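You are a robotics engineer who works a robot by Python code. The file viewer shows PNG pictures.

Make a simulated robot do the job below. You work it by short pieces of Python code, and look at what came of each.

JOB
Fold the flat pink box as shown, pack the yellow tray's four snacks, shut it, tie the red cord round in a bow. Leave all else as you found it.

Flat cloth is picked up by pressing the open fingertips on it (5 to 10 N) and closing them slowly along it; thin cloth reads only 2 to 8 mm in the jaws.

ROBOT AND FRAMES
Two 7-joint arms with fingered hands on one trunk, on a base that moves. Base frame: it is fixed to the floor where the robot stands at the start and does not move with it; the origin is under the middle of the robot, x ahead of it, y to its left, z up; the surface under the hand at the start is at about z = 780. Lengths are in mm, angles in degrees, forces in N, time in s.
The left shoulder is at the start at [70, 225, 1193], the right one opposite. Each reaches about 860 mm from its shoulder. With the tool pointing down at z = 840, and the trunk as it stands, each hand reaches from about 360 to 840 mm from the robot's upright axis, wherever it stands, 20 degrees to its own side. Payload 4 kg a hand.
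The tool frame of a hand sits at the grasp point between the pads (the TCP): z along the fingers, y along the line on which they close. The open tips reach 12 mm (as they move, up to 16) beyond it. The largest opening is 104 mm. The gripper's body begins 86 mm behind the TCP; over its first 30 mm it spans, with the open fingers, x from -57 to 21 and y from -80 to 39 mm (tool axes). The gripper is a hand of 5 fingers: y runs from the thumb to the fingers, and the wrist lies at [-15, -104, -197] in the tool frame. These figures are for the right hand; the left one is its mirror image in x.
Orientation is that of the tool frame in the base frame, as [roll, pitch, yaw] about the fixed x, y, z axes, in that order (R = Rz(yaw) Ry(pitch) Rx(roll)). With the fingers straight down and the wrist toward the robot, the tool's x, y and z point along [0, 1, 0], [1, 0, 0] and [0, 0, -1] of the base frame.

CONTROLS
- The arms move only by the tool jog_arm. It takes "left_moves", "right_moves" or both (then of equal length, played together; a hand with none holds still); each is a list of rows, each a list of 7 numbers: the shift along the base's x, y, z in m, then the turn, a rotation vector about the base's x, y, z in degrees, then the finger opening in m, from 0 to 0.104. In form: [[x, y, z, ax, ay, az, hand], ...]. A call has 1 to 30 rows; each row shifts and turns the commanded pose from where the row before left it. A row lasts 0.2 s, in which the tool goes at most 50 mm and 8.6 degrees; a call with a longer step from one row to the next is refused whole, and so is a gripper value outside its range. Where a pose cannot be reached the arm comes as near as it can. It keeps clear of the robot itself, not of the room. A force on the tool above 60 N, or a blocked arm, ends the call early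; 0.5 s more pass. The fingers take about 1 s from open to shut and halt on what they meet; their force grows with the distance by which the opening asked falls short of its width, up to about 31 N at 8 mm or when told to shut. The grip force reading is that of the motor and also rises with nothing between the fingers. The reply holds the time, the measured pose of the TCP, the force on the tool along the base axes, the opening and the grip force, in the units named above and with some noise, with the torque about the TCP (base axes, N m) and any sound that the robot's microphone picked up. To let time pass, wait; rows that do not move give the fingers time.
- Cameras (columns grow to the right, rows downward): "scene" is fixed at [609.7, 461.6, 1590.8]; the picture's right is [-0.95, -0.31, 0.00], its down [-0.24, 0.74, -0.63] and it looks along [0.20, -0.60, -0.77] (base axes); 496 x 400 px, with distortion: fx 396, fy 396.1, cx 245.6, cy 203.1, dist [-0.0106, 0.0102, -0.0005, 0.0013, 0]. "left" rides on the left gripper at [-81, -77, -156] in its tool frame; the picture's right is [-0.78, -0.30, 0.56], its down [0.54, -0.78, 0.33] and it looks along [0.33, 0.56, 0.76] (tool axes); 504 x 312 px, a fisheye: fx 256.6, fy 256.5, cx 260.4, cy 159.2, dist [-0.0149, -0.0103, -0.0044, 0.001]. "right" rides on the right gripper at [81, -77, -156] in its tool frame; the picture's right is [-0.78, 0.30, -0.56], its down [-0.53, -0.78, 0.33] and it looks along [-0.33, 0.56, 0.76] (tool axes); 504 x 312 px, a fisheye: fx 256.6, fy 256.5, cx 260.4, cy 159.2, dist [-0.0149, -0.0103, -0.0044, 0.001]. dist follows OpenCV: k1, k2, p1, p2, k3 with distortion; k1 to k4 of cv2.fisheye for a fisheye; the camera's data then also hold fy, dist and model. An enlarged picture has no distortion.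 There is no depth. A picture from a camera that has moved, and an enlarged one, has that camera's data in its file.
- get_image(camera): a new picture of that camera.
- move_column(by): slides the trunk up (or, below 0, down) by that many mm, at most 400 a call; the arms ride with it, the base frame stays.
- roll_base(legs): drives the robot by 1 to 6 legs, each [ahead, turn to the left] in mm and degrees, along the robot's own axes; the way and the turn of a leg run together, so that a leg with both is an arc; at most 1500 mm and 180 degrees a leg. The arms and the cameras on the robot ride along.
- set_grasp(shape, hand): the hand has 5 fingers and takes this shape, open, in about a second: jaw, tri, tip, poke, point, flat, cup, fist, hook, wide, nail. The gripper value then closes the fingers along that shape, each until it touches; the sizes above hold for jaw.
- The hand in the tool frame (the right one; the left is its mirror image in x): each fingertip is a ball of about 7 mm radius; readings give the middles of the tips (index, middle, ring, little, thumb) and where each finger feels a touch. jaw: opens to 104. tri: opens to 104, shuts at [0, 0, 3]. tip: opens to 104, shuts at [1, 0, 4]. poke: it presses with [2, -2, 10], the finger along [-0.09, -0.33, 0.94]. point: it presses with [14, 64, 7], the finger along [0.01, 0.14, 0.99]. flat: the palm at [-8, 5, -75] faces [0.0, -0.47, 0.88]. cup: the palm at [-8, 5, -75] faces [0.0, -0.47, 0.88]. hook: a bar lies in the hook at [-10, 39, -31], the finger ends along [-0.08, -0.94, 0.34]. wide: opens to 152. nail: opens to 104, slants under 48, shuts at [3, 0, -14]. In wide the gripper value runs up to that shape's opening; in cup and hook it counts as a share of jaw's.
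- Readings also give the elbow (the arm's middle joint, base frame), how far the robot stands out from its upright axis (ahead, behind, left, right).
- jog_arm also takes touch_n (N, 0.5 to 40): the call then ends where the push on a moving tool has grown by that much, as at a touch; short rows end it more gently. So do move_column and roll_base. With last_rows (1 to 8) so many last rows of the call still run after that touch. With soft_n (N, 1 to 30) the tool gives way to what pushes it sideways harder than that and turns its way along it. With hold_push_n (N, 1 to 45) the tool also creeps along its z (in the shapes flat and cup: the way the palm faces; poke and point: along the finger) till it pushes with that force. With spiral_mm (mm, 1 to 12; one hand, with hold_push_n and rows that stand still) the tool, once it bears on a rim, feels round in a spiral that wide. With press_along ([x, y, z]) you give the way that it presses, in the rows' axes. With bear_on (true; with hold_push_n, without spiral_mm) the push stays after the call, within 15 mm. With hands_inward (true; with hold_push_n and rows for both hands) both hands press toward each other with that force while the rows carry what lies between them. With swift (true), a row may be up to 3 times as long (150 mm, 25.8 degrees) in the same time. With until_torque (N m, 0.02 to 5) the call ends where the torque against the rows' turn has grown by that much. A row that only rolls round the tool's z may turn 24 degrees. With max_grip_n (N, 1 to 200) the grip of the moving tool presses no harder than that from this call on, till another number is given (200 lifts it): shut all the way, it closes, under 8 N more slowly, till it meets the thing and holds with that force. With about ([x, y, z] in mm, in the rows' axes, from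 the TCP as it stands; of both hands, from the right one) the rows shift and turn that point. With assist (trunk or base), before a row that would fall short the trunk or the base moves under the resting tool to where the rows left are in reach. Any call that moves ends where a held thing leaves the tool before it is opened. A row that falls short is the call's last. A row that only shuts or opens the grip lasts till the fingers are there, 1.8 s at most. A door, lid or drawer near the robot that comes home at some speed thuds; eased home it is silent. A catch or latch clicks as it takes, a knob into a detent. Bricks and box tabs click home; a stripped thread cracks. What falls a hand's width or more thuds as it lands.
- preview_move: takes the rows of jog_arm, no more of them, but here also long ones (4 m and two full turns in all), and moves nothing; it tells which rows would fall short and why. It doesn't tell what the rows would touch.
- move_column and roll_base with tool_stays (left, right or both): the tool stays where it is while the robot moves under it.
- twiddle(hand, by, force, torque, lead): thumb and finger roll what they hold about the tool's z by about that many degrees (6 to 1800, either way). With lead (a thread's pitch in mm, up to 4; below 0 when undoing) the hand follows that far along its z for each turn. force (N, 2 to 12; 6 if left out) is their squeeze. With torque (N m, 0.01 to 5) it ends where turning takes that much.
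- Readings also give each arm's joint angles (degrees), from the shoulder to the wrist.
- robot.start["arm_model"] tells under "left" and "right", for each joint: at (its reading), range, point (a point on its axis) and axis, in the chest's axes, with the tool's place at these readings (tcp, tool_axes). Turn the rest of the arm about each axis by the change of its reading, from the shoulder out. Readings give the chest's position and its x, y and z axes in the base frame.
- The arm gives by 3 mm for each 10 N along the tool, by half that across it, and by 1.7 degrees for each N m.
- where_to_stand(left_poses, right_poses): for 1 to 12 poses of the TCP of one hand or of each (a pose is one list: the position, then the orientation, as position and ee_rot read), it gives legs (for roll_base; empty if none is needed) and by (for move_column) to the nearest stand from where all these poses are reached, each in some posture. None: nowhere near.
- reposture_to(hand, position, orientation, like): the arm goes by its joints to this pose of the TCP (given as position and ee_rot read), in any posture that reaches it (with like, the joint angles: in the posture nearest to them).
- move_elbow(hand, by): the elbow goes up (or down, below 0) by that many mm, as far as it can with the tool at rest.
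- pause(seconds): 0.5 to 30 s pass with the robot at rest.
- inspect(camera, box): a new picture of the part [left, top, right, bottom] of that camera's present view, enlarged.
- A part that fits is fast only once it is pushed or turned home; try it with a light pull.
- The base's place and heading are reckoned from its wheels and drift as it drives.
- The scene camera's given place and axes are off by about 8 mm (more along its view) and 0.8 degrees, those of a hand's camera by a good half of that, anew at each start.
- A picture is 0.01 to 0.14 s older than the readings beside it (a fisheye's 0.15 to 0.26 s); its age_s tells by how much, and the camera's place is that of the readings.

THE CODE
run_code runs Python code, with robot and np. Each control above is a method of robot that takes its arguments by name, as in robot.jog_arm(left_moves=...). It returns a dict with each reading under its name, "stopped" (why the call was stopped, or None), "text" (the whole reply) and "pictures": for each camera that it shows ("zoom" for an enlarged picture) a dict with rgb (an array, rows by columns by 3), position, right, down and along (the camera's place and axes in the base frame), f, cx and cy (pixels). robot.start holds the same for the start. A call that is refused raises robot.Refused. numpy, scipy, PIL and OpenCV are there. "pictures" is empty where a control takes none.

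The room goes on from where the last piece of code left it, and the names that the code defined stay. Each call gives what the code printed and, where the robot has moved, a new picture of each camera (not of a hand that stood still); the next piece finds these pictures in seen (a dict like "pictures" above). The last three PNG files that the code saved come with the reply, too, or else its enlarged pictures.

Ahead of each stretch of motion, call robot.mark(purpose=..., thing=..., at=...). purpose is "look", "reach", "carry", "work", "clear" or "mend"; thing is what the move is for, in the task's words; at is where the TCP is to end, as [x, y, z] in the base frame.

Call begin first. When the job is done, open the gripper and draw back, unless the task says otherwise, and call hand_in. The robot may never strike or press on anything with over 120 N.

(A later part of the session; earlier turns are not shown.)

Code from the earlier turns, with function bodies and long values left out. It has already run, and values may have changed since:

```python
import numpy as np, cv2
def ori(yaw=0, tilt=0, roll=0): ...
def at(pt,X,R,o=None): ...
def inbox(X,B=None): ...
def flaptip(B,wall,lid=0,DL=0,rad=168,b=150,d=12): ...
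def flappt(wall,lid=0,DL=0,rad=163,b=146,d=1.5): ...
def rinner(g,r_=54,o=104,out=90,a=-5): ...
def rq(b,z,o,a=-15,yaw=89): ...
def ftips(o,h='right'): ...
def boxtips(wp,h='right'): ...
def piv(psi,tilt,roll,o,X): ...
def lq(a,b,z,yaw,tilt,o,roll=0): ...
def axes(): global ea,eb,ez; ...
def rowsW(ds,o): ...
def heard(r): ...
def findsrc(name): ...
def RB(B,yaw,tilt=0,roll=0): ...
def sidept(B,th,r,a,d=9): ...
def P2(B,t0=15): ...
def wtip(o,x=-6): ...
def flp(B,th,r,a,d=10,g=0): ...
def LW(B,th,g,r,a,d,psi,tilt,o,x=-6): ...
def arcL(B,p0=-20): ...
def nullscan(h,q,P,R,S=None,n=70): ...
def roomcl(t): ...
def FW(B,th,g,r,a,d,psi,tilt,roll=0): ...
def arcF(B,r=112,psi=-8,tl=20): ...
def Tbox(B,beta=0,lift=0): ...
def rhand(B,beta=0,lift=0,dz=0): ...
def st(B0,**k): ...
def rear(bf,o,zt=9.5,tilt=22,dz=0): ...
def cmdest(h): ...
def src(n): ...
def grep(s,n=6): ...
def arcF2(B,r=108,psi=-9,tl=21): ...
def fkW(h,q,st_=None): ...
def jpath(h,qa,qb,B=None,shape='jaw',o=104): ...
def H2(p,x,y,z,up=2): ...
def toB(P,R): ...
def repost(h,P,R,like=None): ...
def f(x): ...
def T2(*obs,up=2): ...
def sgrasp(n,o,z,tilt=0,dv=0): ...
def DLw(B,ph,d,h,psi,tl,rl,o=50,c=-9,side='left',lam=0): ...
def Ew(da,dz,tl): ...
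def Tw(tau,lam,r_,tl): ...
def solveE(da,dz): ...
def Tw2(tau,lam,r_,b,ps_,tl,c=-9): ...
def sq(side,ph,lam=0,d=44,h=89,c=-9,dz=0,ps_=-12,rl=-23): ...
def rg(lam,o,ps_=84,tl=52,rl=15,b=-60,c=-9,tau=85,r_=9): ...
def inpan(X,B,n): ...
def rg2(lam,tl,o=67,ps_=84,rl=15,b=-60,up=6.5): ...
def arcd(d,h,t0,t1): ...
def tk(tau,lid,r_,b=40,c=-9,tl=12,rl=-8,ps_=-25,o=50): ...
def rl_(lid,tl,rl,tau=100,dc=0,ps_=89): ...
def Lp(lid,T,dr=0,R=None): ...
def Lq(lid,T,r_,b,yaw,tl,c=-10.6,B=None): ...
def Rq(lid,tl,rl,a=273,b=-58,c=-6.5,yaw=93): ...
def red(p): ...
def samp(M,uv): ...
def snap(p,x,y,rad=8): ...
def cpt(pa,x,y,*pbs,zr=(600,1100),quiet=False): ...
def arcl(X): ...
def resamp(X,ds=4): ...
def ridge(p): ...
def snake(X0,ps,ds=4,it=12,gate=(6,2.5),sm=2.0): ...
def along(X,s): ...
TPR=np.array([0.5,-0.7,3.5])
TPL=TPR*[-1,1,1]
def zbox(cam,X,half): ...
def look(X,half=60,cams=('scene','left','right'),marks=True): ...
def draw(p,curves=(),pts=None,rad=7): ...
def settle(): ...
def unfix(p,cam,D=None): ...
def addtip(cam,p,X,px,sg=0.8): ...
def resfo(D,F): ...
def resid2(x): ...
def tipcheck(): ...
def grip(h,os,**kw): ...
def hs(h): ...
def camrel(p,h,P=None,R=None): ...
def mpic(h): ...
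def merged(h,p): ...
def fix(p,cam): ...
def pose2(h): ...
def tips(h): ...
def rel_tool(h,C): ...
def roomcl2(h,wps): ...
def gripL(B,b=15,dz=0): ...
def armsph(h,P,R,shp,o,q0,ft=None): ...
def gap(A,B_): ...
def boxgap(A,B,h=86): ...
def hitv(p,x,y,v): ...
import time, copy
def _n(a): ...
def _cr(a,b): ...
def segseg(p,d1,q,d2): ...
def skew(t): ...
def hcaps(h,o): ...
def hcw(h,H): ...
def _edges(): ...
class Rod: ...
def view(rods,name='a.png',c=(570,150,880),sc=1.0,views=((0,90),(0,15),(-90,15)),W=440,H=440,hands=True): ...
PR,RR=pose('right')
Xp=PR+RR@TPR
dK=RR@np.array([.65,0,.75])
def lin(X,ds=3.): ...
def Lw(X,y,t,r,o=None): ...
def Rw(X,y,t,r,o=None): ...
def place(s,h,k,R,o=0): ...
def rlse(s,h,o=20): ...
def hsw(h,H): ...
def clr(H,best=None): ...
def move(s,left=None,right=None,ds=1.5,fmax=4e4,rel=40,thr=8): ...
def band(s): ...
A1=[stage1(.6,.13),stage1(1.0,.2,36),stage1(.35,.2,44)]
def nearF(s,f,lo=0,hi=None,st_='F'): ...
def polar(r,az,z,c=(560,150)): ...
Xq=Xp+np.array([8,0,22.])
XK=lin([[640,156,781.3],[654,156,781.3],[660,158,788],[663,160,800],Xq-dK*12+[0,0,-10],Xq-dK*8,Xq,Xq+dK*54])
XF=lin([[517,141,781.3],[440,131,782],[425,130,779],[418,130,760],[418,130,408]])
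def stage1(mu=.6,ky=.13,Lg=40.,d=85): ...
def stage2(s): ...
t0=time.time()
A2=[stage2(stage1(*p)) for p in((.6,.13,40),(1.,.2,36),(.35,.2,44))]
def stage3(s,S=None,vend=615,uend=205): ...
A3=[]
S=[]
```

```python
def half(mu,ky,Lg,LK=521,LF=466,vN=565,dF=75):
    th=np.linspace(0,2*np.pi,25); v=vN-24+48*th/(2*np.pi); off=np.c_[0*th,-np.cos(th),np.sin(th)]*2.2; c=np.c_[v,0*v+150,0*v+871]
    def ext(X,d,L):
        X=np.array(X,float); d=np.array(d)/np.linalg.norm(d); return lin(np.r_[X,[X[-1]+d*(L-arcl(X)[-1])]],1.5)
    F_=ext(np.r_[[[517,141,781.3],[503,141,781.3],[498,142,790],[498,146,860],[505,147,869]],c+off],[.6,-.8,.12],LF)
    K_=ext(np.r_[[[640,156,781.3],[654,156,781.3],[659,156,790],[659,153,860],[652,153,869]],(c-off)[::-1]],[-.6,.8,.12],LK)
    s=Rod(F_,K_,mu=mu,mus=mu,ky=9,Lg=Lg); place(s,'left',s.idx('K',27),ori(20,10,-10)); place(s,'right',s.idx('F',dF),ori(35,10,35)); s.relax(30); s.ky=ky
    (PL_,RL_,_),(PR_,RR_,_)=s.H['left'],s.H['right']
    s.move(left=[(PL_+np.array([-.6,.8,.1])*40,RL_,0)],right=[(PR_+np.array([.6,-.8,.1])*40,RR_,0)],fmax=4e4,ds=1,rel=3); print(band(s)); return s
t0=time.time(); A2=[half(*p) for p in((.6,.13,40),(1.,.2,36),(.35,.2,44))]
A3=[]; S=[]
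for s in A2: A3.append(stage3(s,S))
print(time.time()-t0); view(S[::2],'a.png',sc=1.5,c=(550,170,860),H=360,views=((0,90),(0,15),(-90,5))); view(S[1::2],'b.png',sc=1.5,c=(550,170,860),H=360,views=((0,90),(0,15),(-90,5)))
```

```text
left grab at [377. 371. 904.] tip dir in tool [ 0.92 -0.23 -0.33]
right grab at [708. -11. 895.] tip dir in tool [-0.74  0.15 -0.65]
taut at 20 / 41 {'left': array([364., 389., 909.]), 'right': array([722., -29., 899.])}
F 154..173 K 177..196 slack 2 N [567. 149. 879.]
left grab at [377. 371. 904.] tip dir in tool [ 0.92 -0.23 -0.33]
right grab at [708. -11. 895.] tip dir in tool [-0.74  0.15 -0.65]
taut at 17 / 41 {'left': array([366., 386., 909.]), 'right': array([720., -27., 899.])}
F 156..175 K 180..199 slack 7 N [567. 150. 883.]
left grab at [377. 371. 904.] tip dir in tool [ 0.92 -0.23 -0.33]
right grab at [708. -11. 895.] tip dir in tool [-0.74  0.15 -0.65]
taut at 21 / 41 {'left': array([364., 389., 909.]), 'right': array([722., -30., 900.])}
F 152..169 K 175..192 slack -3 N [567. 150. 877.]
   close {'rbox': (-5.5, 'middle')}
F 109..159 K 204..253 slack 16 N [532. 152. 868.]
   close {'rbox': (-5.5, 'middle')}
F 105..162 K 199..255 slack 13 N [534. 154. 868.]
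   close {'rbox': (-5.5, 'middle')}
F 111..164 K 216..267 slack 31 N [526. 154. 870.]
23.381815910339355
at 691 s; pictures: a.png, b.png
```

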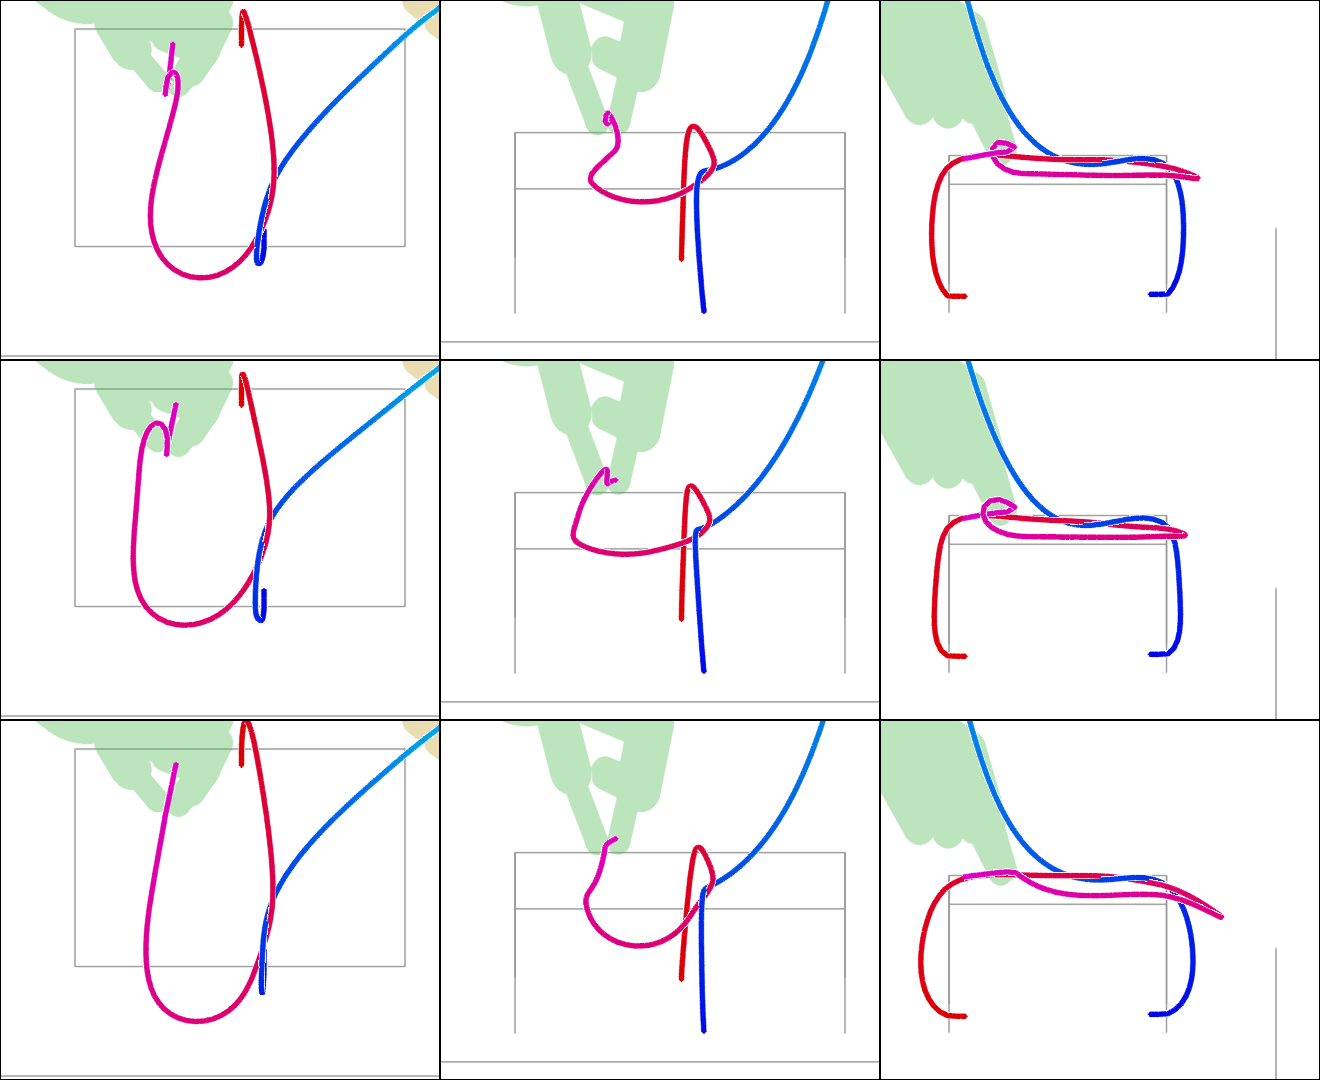

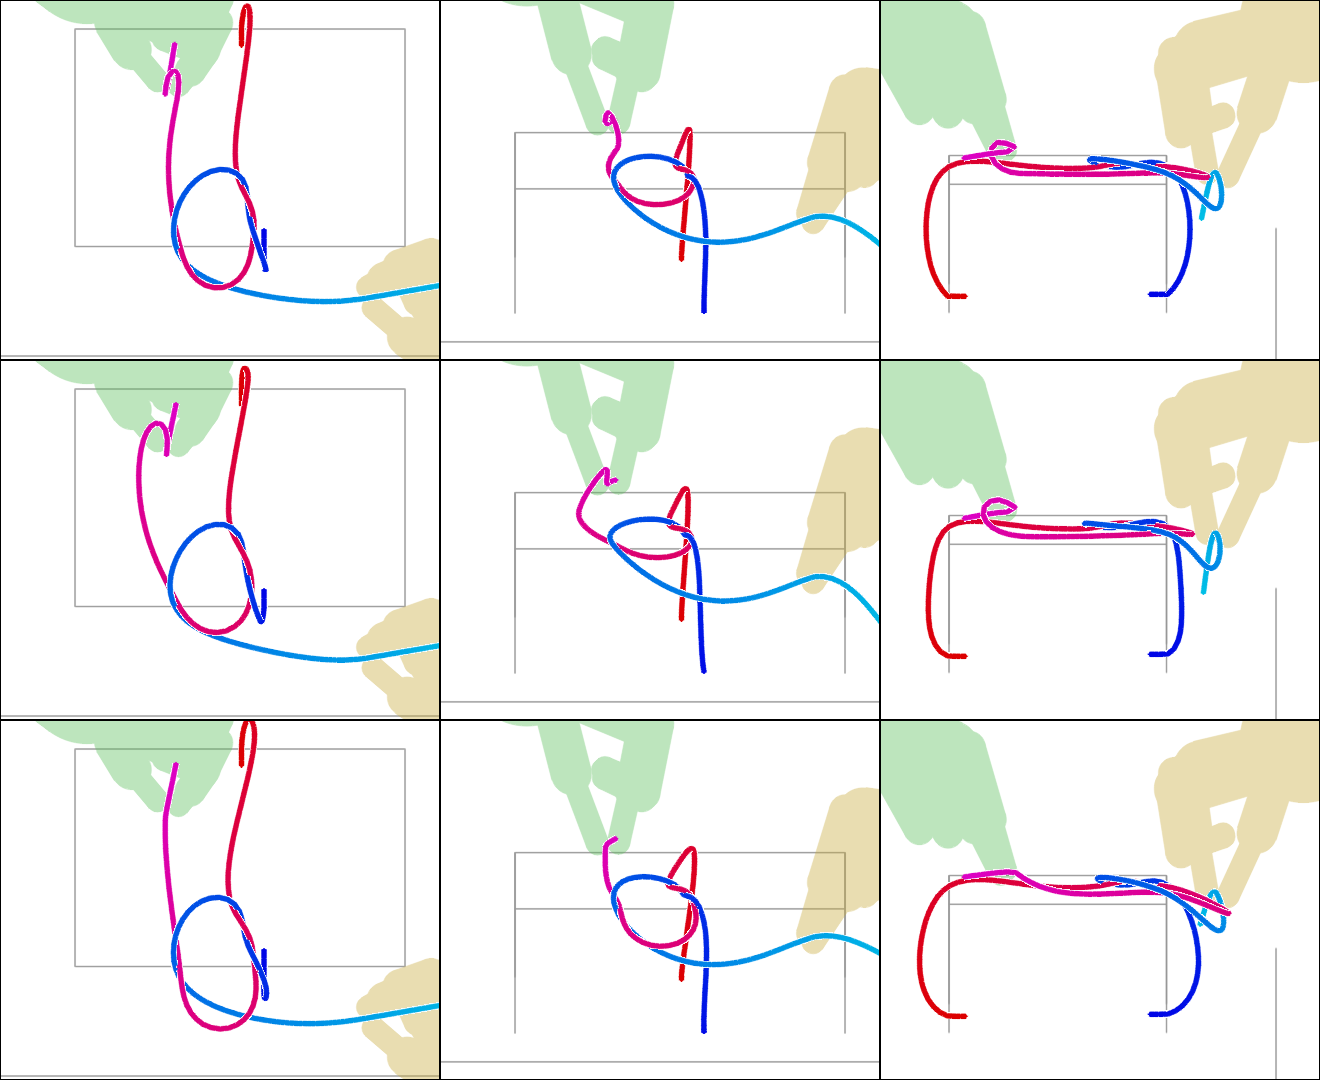

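```python
def stage3(s,S=None,vend=600,uend=215):
    s=s.cp()
    s.move(left=[Lw((400,300,1010),15,10,-10),Lw((410,180,1070),15,10,-10),Lw((410,175,920),15,10,-10),Lw((430,235,895),-30,10,-10),Lw((520,240,895),-80,10,-10),Lw((vend,uend,882),-105,10,-25)],right=[Rw(polar(215,-50,930),35,10,25),Rw(polar(175,-50,1000),35,10,25),Rw(polar(150,-50,1020),35,10,20)],ds=2.5,rel=20)
    if S is not None: S.append(s.cp())
    s.move(right=[Rw((540,140,1075),30,10,15),Rw((470,230,1030),25,15,15),Rw((420,285,930),20,15,15),Rw((420,275,810),20,15,15),Rw((410,190,797),20,20,15),Rw((450,100,800),15,25,15),Rw((468,70,815),15,25,25),Rw((478,65,865),15,25,25)],ds=2,rel=30)
    if S is not None: S.append(s.cp())
    print(band(s)); return s
t0=time.time(); A3=[]; S=[]
for s in A2: A3.append(stage3(s,S))
print(time.time()-t0); view(S[1::2],'b.png',sc=1.9,c=(540,170,860),H=400,views=((0,90),(0,15),(-90,5)))
```

```text
close {'rbox': (2.6, 'middle')}
F 108..163 K 202..256 slack 17 N [531. 159. 869.]
   close {'rbox': (2.6, 'middle')}
F 135..171 K 188..224 slack 11 N [552. 162. 867.]
   close {'rbox': (2.6, 'middle')}
F 87..130 K 260..303 slack 42 N [495. 153. 850.]
21.164937734603882
at 691 s; pictures: b.png
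```

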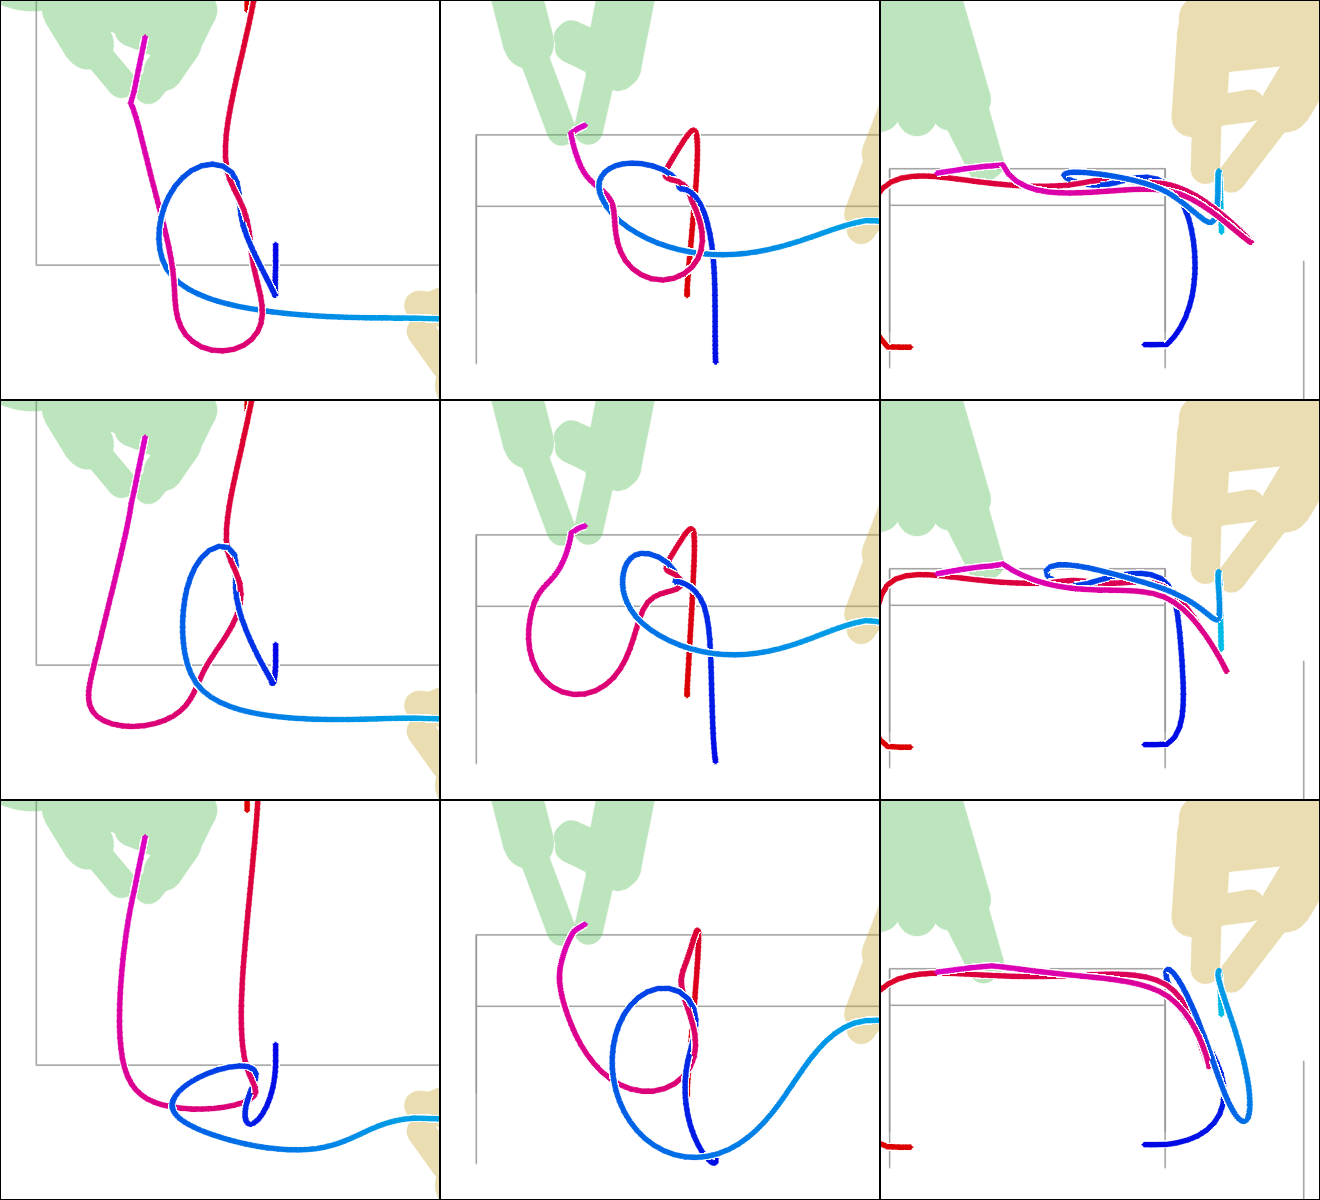

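```python
t0=time.time(); S=[]; s=A3[0].cp(); rlse(s,'left'); s.move(left=[Lw((600,230,950),-80,10,-25),Lw((490,190,930),-20,20,-15)],ds=4)
k=nearF(s,lambda x:abs(x[1]-181)+(0 if x[0]<500 else 99),lo=15,hi=50); print(k*6); place(s,'left',k,ori(-20,20,-15)); print(clr(s.H))
rlse(s,'right',14); s.move(right=[Rw((470,40,920),20,15,25),Rw((560,40,980),50,15,10)],left=[Lw((485,185,900),-20,20,-15),Lw((490,185,950),-30,15,-15)]); S.append(s.cp()); print(band(s))
b1=s.cp(); s.move(left=[Lw((505,175,975),-40,15,-25)]); S.append(s.cp()); b2=s.cp()
print(time.time()-t0,s.x[-22::2].round(0)); view(S,sc=1.7,c=(550,180,890),views=((0,90),(0,15),(-90,5)))
```

```text
192
left grab at [489. 180. 855.] tip dir in tool [-0.8  -0.25  0.54]
{'lbox': (-0.6, 'index'), 'ltable': (65.1, 'thumb'), 'rbox': (11.2, 'index'), 'rtable': (75.1, 'thumb'), 'rtray': (95.8, 'ring'), 'hh': (82.7, 'cam/cam')}
   close {'lbox': (-0.6, 'index')}
   close {'lbox': (-0.5, 'index')}
F 108..155 K 210..256 slack 18 N [528. 157. 872.]
2.990213632583618 [[523. 210. 898.]
 [528. 203. 906.]
 [534. 195. 912.]
 [539. 184. 914.]
 [543. 174. 909.]
 [546. 168. 899.]
 [548. 164. 888.]
 [551. 162. 877.]
 [548. 160. 870.]
 [536. 160. 869.]
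 [524. 159. 868.]]
at 691 s; pictures: a.png
```

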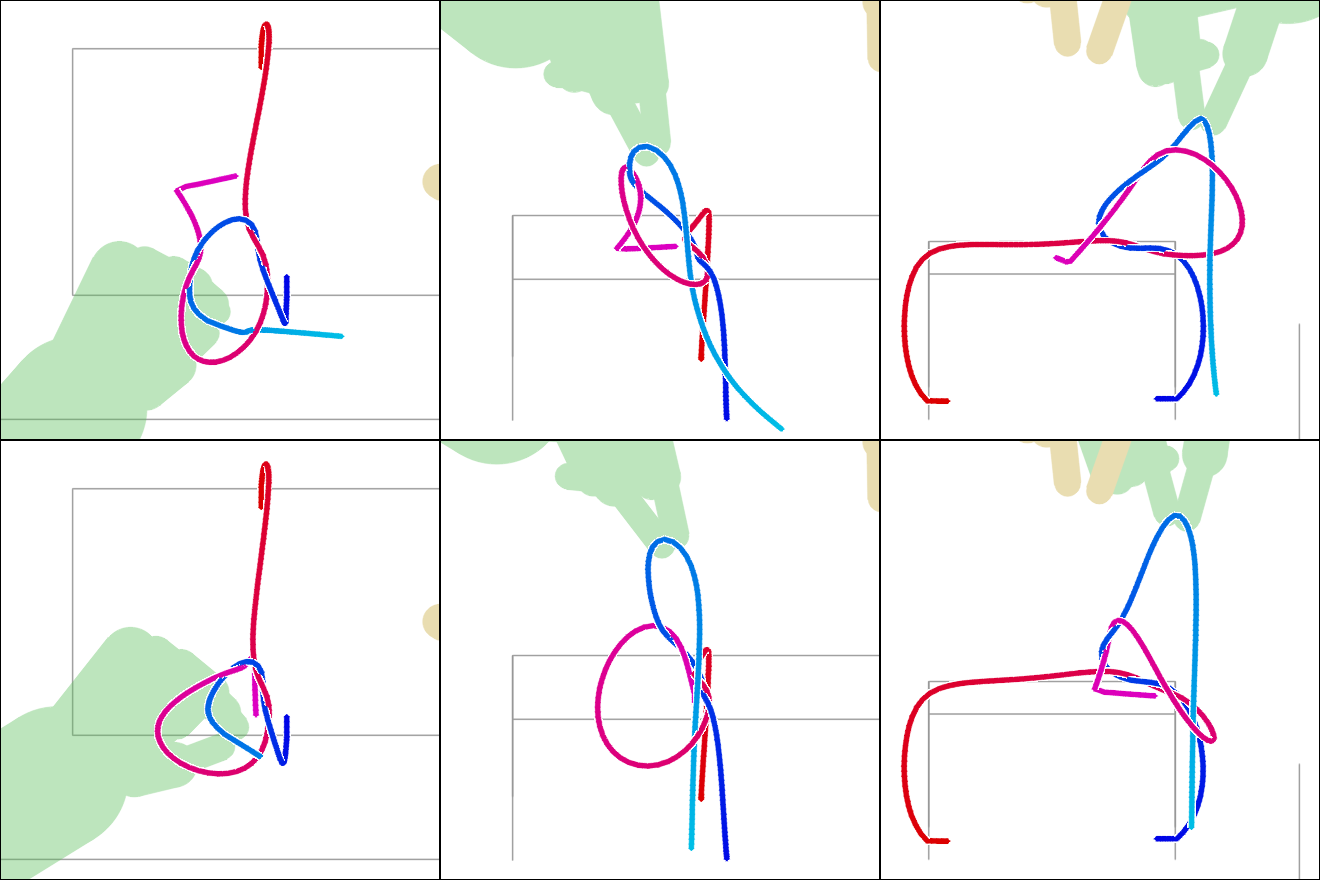

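```python
def stage3a(s,vend=605,uend=205):
    s=s.cp()
    s.move(left=[Lw((400,290,1010),15,10,-10),Lw((410,165,1070),25,10,-10),Lw((405,160,920),25,10,-10),Lw((430,220,895),-30,10,-10),Lw((520,228,895),-80,10,-10),Lw((vend,uend,882),-105,10,-25)],right=[Rw(polar(222,-45,915),35,10,25),Rw(polar(215,-40,925),35,10,25),Rw(polar(205,-40,940),35,10,20)],ds=2.5,rel=20); return s
def stage3b(s,S=None):
    s=s.cp(); K_=s.x[s.nF+30:]; ov=K_[K_[:,0]<503]; ul=ov[:,1].max(); print('loop u',ov[:,1].min().round(),ul.round(),'v',ov[:,0].min().round(),'z',ov[:,2].min().round())
    s.move(right=[Rw((580,100,1060),30,10,15),Rw((490,ul+20,1020),25,15,15),Rw((450,ul+90,920),20,15,15),Rw((450,ul+80,810),20,20,15),Rw((425,ul,797),20,20,15),Rw((440,ul-90,795),15,25,15),Rw((468,ul-135,795),15,25,25)],ds=2,rel=10)
    rlse(s,'right'); s.move(right=[Rw((440,ul-140,860),30,15,15)],ds=4,rel=60)
    if S is not None: S.append(s.cp())
    print(band(s)); return s
t0=time.time(); A3a=[stage3a(s) for s in A2]; S=[]; A3=[stage3b(s,S) for s in A3a]
print(time.time()-t0); view(A3a,'a.png',sc=1.9,c=(540,170,850),H=400,views=((0,90),(0,15),(-90,5))); view(S,'b.png',sc=1.9,c=(540,170,850),H=400,views=((0,90),(0,25),(-90,5)))
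```

```text
loop u 160.0 224.0 v 468.0 z 835.0
   close {'rtable': (1.3, 'thumb')}
F 112..163 K 201..251 slack 17 N [533. 158. 869.]
loop u 187.0 234.0 v 471.0 z 833.0
   close {'rtable': (1.3, 'thumb')}
F 129..168 K 193..232 slack 13 N [546. 164. 868.]
loop u 148.0 216.0 v 466.0 z 846.0
   close {'rtable': (1.3, 'thumb')}
F 89..134 K 257..302 slack 44 N [494. 150. 853.]
20.29343032836914
at 691 s; pictures: a.png, b.png
```

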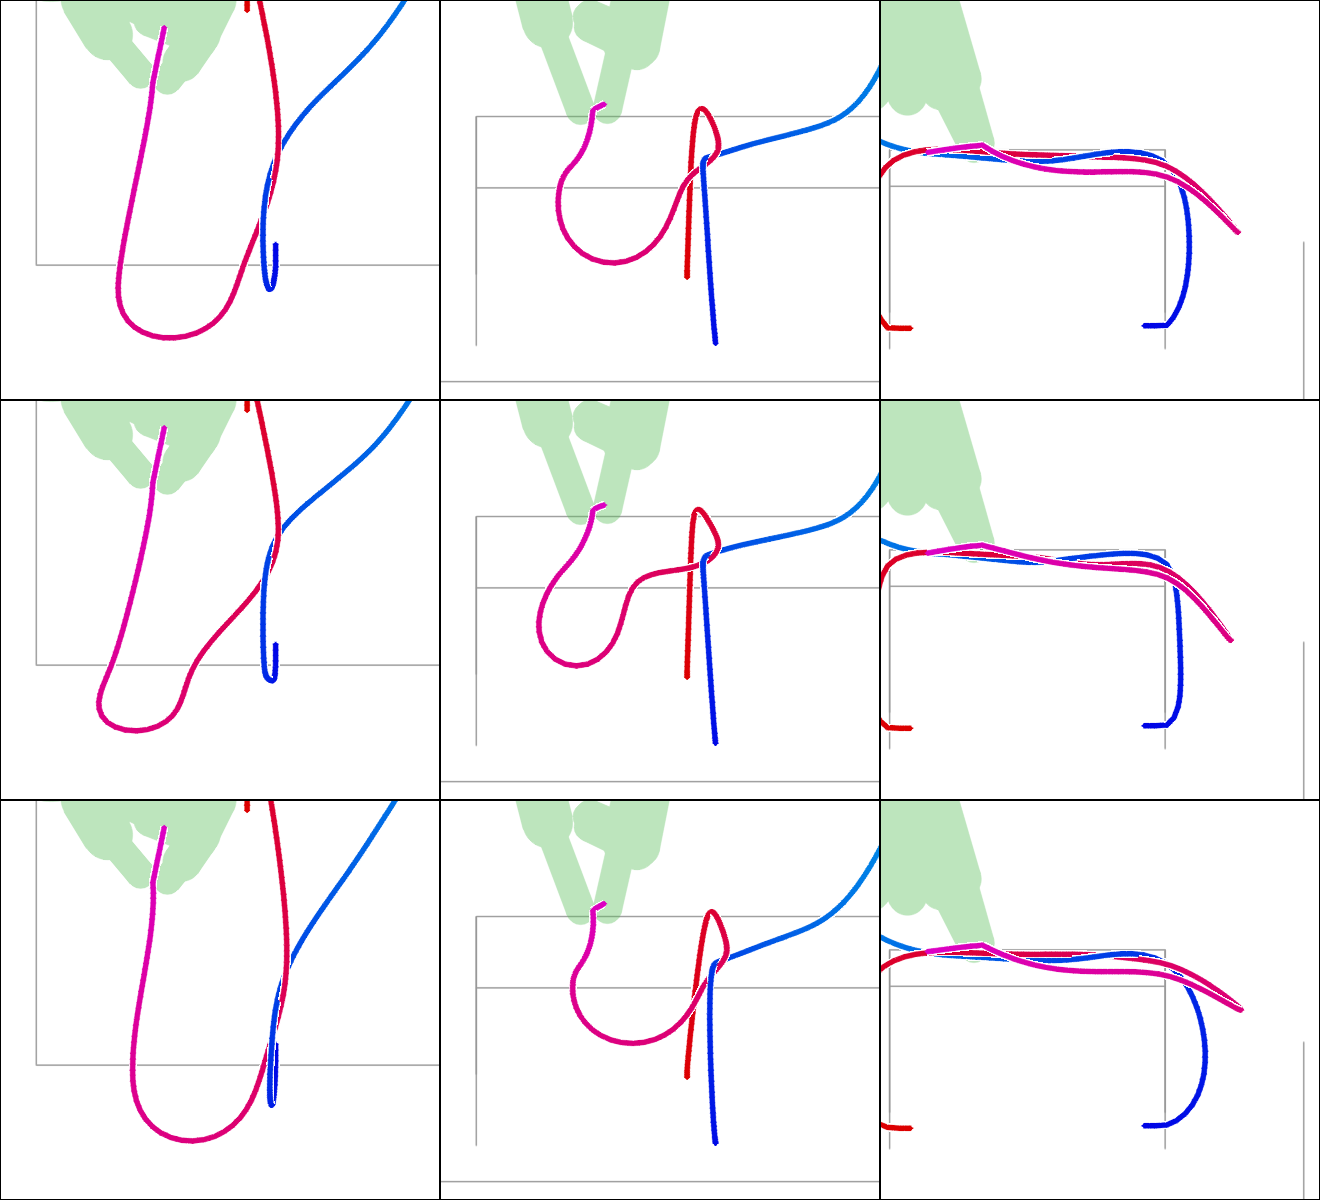

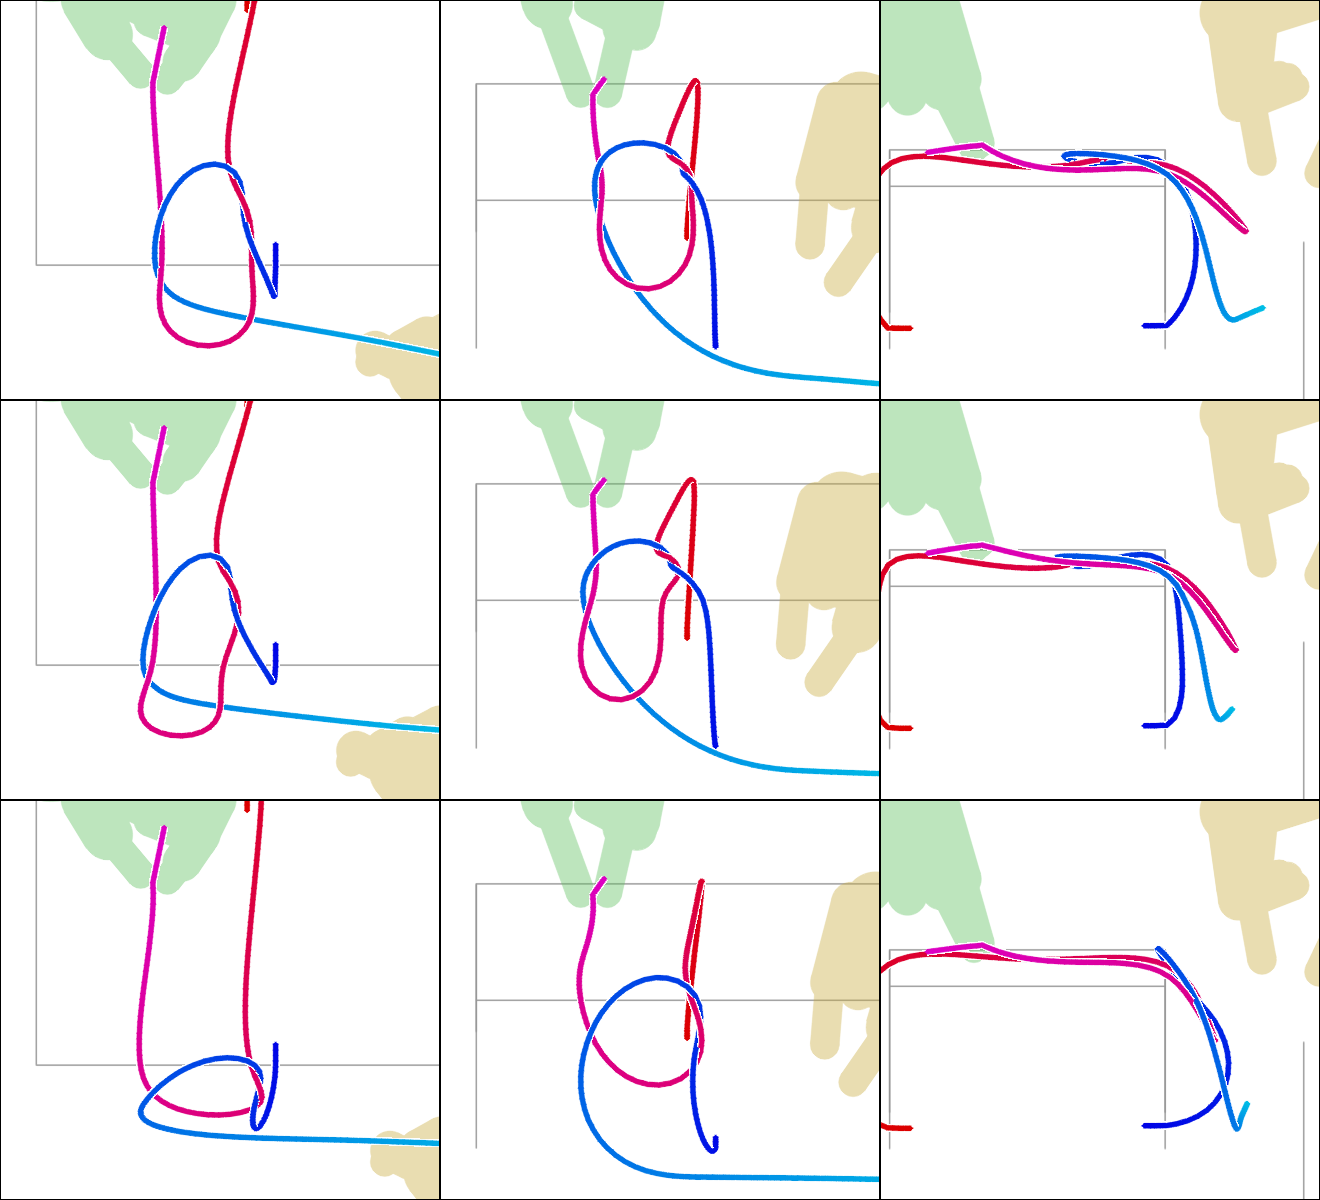

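```python
def stage4(s,S=None):
    s=s.cp(); K_=s.x[s.nF+30:]; ov=K_[K_[:,0]<495]; uc=(ov[:,1].max()+ov[:,1].min())/2
    k=nearF(s,lambda x:abs(x[1]-uc-8)+(0 if x[0]<500 and x[2]<850 else 99),lo=12,hi=45); X=(s.x[k]+s.x[k+1])/2; R=ori(95,15,-30); print(k*6,X.round())
    s.move(right=[Rw(X+[-40,-40,90],95,15,-30,10),at(TPR,X-R[:,2]*45,R,10)],ds=4,rel=0); s.move(right=[at(TPR,X,R,10)],rel=5); X2=(s.x[k]+s.x[k+1])/2; print('moved',(X2-X).round(1)); S.append(s.cp())
    place(s,'right',k,R)
    s.move(right=[at(TPR,X-R[:,2]*50,R,0),Rw((465,130,905),85,15,-20),Rw((475,110,925),75,15,-10)],left=[Lw((640,215,890),-100,10,-20),Lw((690,240,910),-85,10,-10)],fmax=2e4); S.append(s.cp()); print(band(s))
    return s
t0=time.time(); S=[]; A4=[stage4(s,S) for s in A3[:2]]; print(time.time()-t0); view(S,sc=1.7,c=(545,170,870),H=340,views=((0,90),(0,15),(-90,5)))
```

```text
168 [485. 184. 826.]
moved [ 6.7  0.2 -3.1]
right grab at [491. 184. 823.] tip dir in tool [ 0.57 -0.69  0.44]
taut at 31 / 94 {'left': array([638., 213., 892.]), 'right': array([465., 171., 864.])}
F 107..165 K 201..256 slack 17 N [523. 153. 868.]
180 [490. 198. 840.]
   close {'rbox': (2.4, 'thumb')}
moved [ 3.5  1.7 -2.3]
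right grab at [494. 200. 837.] tip dir in tool [ 0.61 -0.65  0.46]
   close {'rbox': (0.7, 'thumb')}
F 110..157 K 203..250 slack 13 N [533. 146. 879.]
4.191803216934204
at 691 s; pictures: a.png
```

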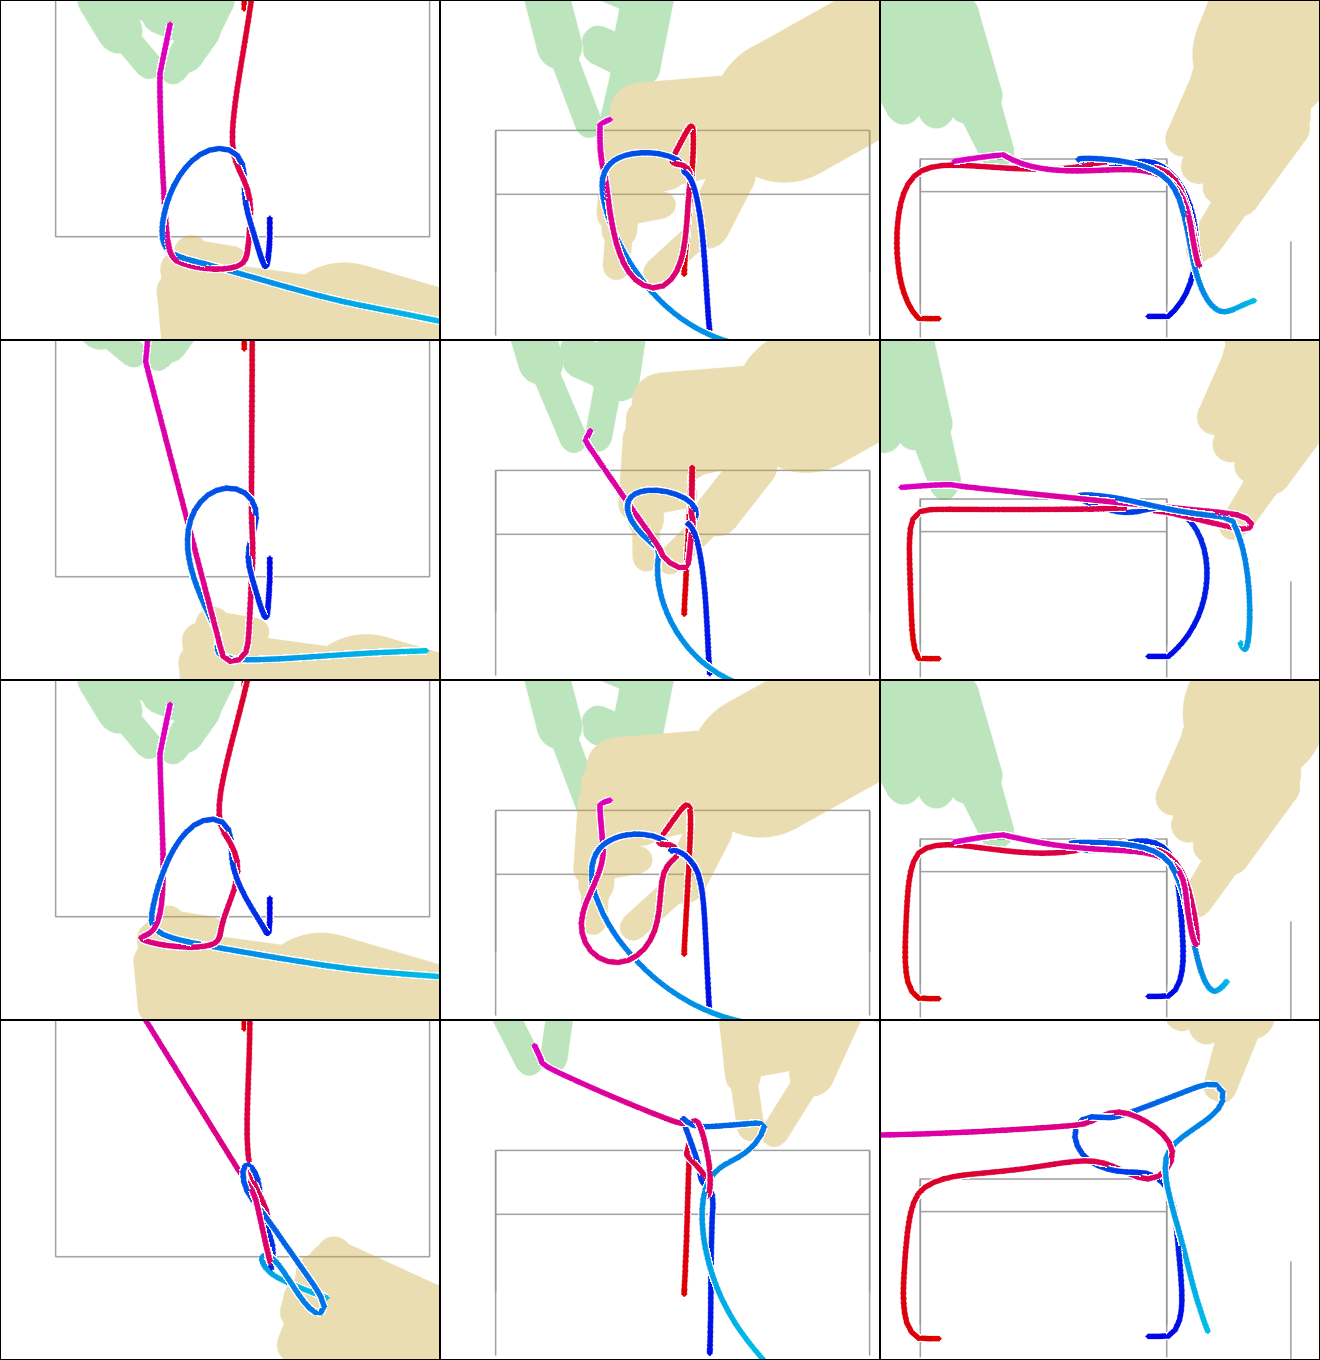

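```python
t0=time.time(); S=[]; s=A4[1].cp()
s.move(right=[Rw((480,105,930),60,15,10)],left=[Lw((660,250,915),-80,10,-10)],rel=10); S.append(s.cp())
s.move(left=[Lw((580,310,905),-30,10,-10),Lw((490,270,895),20,10,-10),Lw((470,240,870),30,10,-10)],ds=2.5); rlse(s,'left'); s.move(left=[Lw((470,260,930),0,10,-10)],ds=4,rel=80); S.append(s.cp()); print(band(s),s.x[-22::2].round(0)); b5=s.cp()
print(time.time()-t0); view(S,sc=1.7,c=(545,190,870),H=400,views=((0,90),(0,15),(-90,5)))
```

```text
F 110..157 K 203..250 slack 13 N [530. 138. 868.] [[550. 192. 867.]
 [544. 202. 868.]
 [535. 210. 869.]
 [526. 218. 870.]
 [516. 224. 870.]
 [505. 229. 867.]
 [497. 234. 860.]
 [490. 238. 852.]
 [484. 242. 842.]
 [477. 242. 832.]
 [470. 242. 823.]]
3.1535990238189697
at 691 s; pictures: a.png
```

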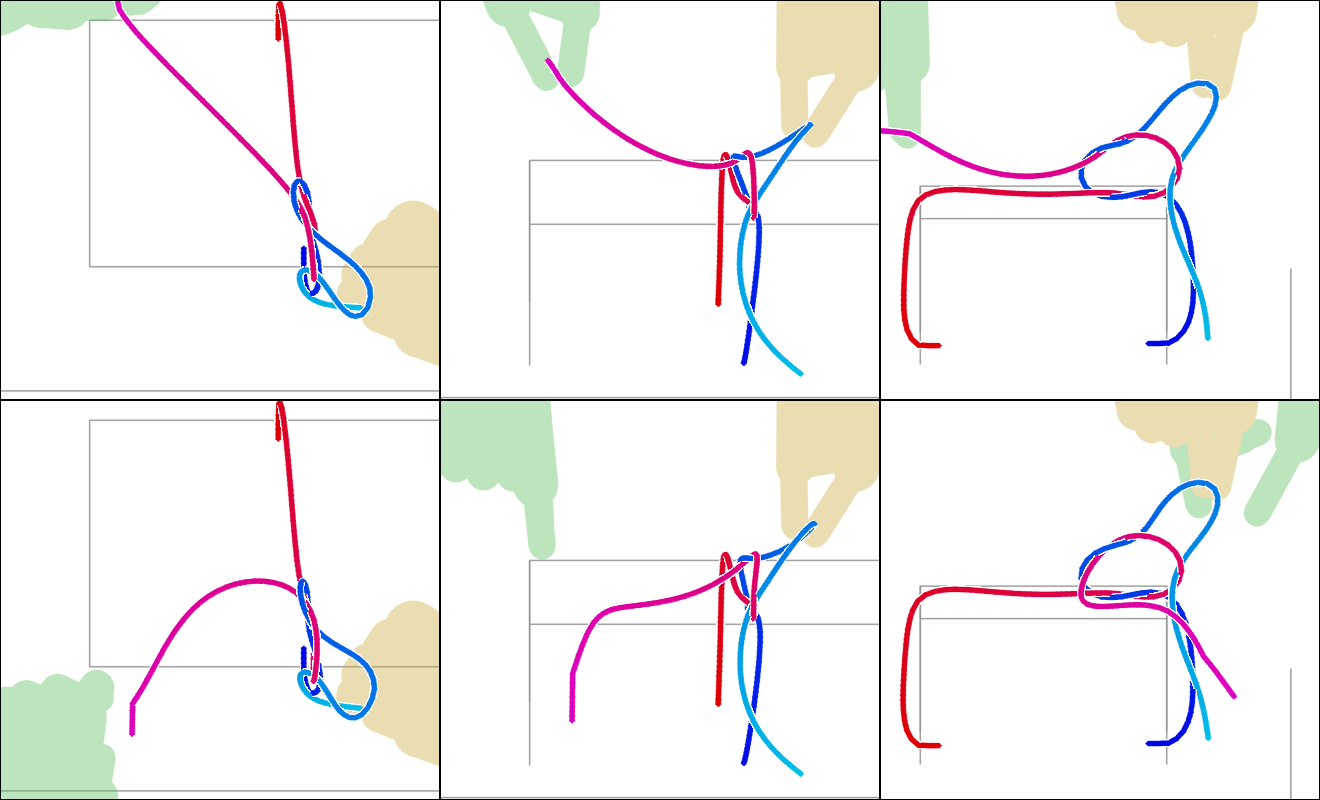

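```python
t0=time.time(); S=[]; B6=[]
for d in(48,72):
    s=b5.cp(); place(s,'left',s.idx('K',d),ori(-60,10,10))
    s.move(left=[Lw((500,235,900),-50,10,0),Lw((525,225,900),-15,10,-30),Lw((530,205,888),0,10,-40)],ds=2,rel=20); tip=s.x[-1].copy(); P,R,_=s.H['left']; print('tip',tip.round(),'pinch',(P+R@TPL).round()); 
    tg=np.array([528,139,884.]); dl=tg+[0,10,0]-tip; s.move(left=[(P+dl,R,0)],rel=0); s.move(left=[(P+dl+[0,-25,0],R,0),Lw((528,146,884),0,10,-45)],rel=10); S.append(s.cp())
    rlse(s,'left',10); s.move(left=[Lw((528,200,935),0,10,-45)],ds=3,rel=100); S.append(s.cp()); B6.append(s)
print(time.time()-t0); view(S,sc=1.9,c=(535,150,880),H=330,views=((0,90),(0,15),(-90,5)))
```

```text
left grab at [495. 235. 858.] tip dir in tool [-0.47 -0.71  0.53]
   close {'lbox': (-1.1, 'index')}
tip [539. 158. 873.] pinch [530. 205. 888.]
left grab at [513. 225. 869.] tip dir in tool [-0.53 -0.84 -0.09]
   close {'lbox': (-2.8, 'thumb')}
tip [538. 140. 870.] pinch [530. 205. 888.]
4.932417392730713
at 691 s; pictures: a.png
```

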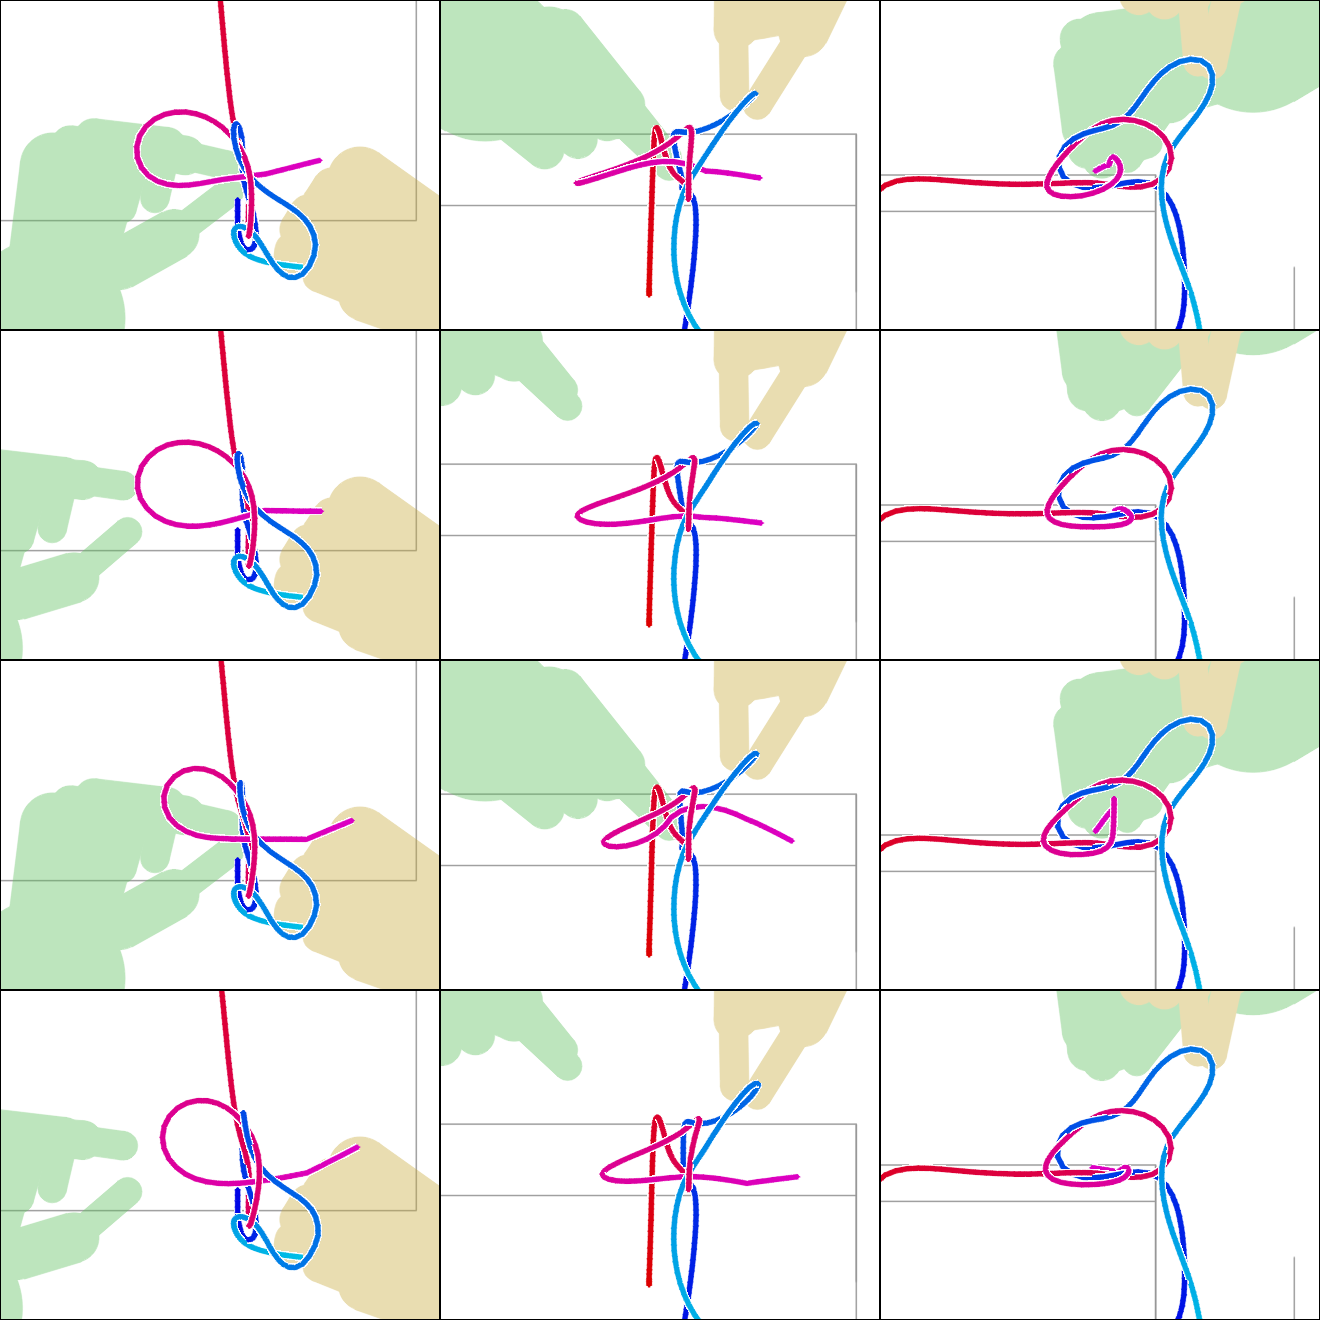

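```python
t0=time.time(); S=[]
for s in B6:
    s=s.cp(); k=nearF(s,lambda x:np.linalg.norm(x-[555,162,880]),st_='K'); place(s,'left',k,ori(-20,10,-20)); print((s.n-k)*6)
    s.move(left=[Lw((585,185,890),-30,10,-20),Lw((640,215,890),-45,10,-10),Lw((660,225,890),-45,10,-10)],right=[Rw((470,90,910),60,15,10),Rw((445,75,895),60,15,10),Rw((425,62,890),60,15,10)],fmax=8e4,ds=1,rel=5); S.append(s.cp()); print(band(s))
    rlse(s,'left'); rlse(s,'right'); P,R,o=s.H['left']; P2,R2,o2=s.H['right']; s.move(left=[(P+[0,0,80],R,o)],right=[(P2+[0,0,80],R2,o2)],ds=4,rel=150); S.append(s.cp())
print(time.time()-t0); view(S,sc=1.5,c=(545,150,860),H=330,views=((0,90),(0,15),(-90,5)),hands=False)
```

```text
left grab at [561. 159. 877.] tip dir in tool [ 0.99 -0.06  0.1 ]
168
taut at 88 / 123 {'left': array([631., 210., 893.]), 'right': array([445.,  74., 898.])}
F 126..175 K 210..260 slack 13 N [538. 136. 884.]
left grab at [564. 159. 874.] tip dir in tool [ 0.95 -0.3   0.04]
162
taut at 95 / 122 {'left': array([638., 214., 893.]), 'right': array([441.,  71., 897.])}
   close {'lbox': (0.5, 'thumb')}
F 126..175 K 210..259 slack 12 N [540. 136. 884.]
9.905641555786133
at 691 s; pictures: a.png
```

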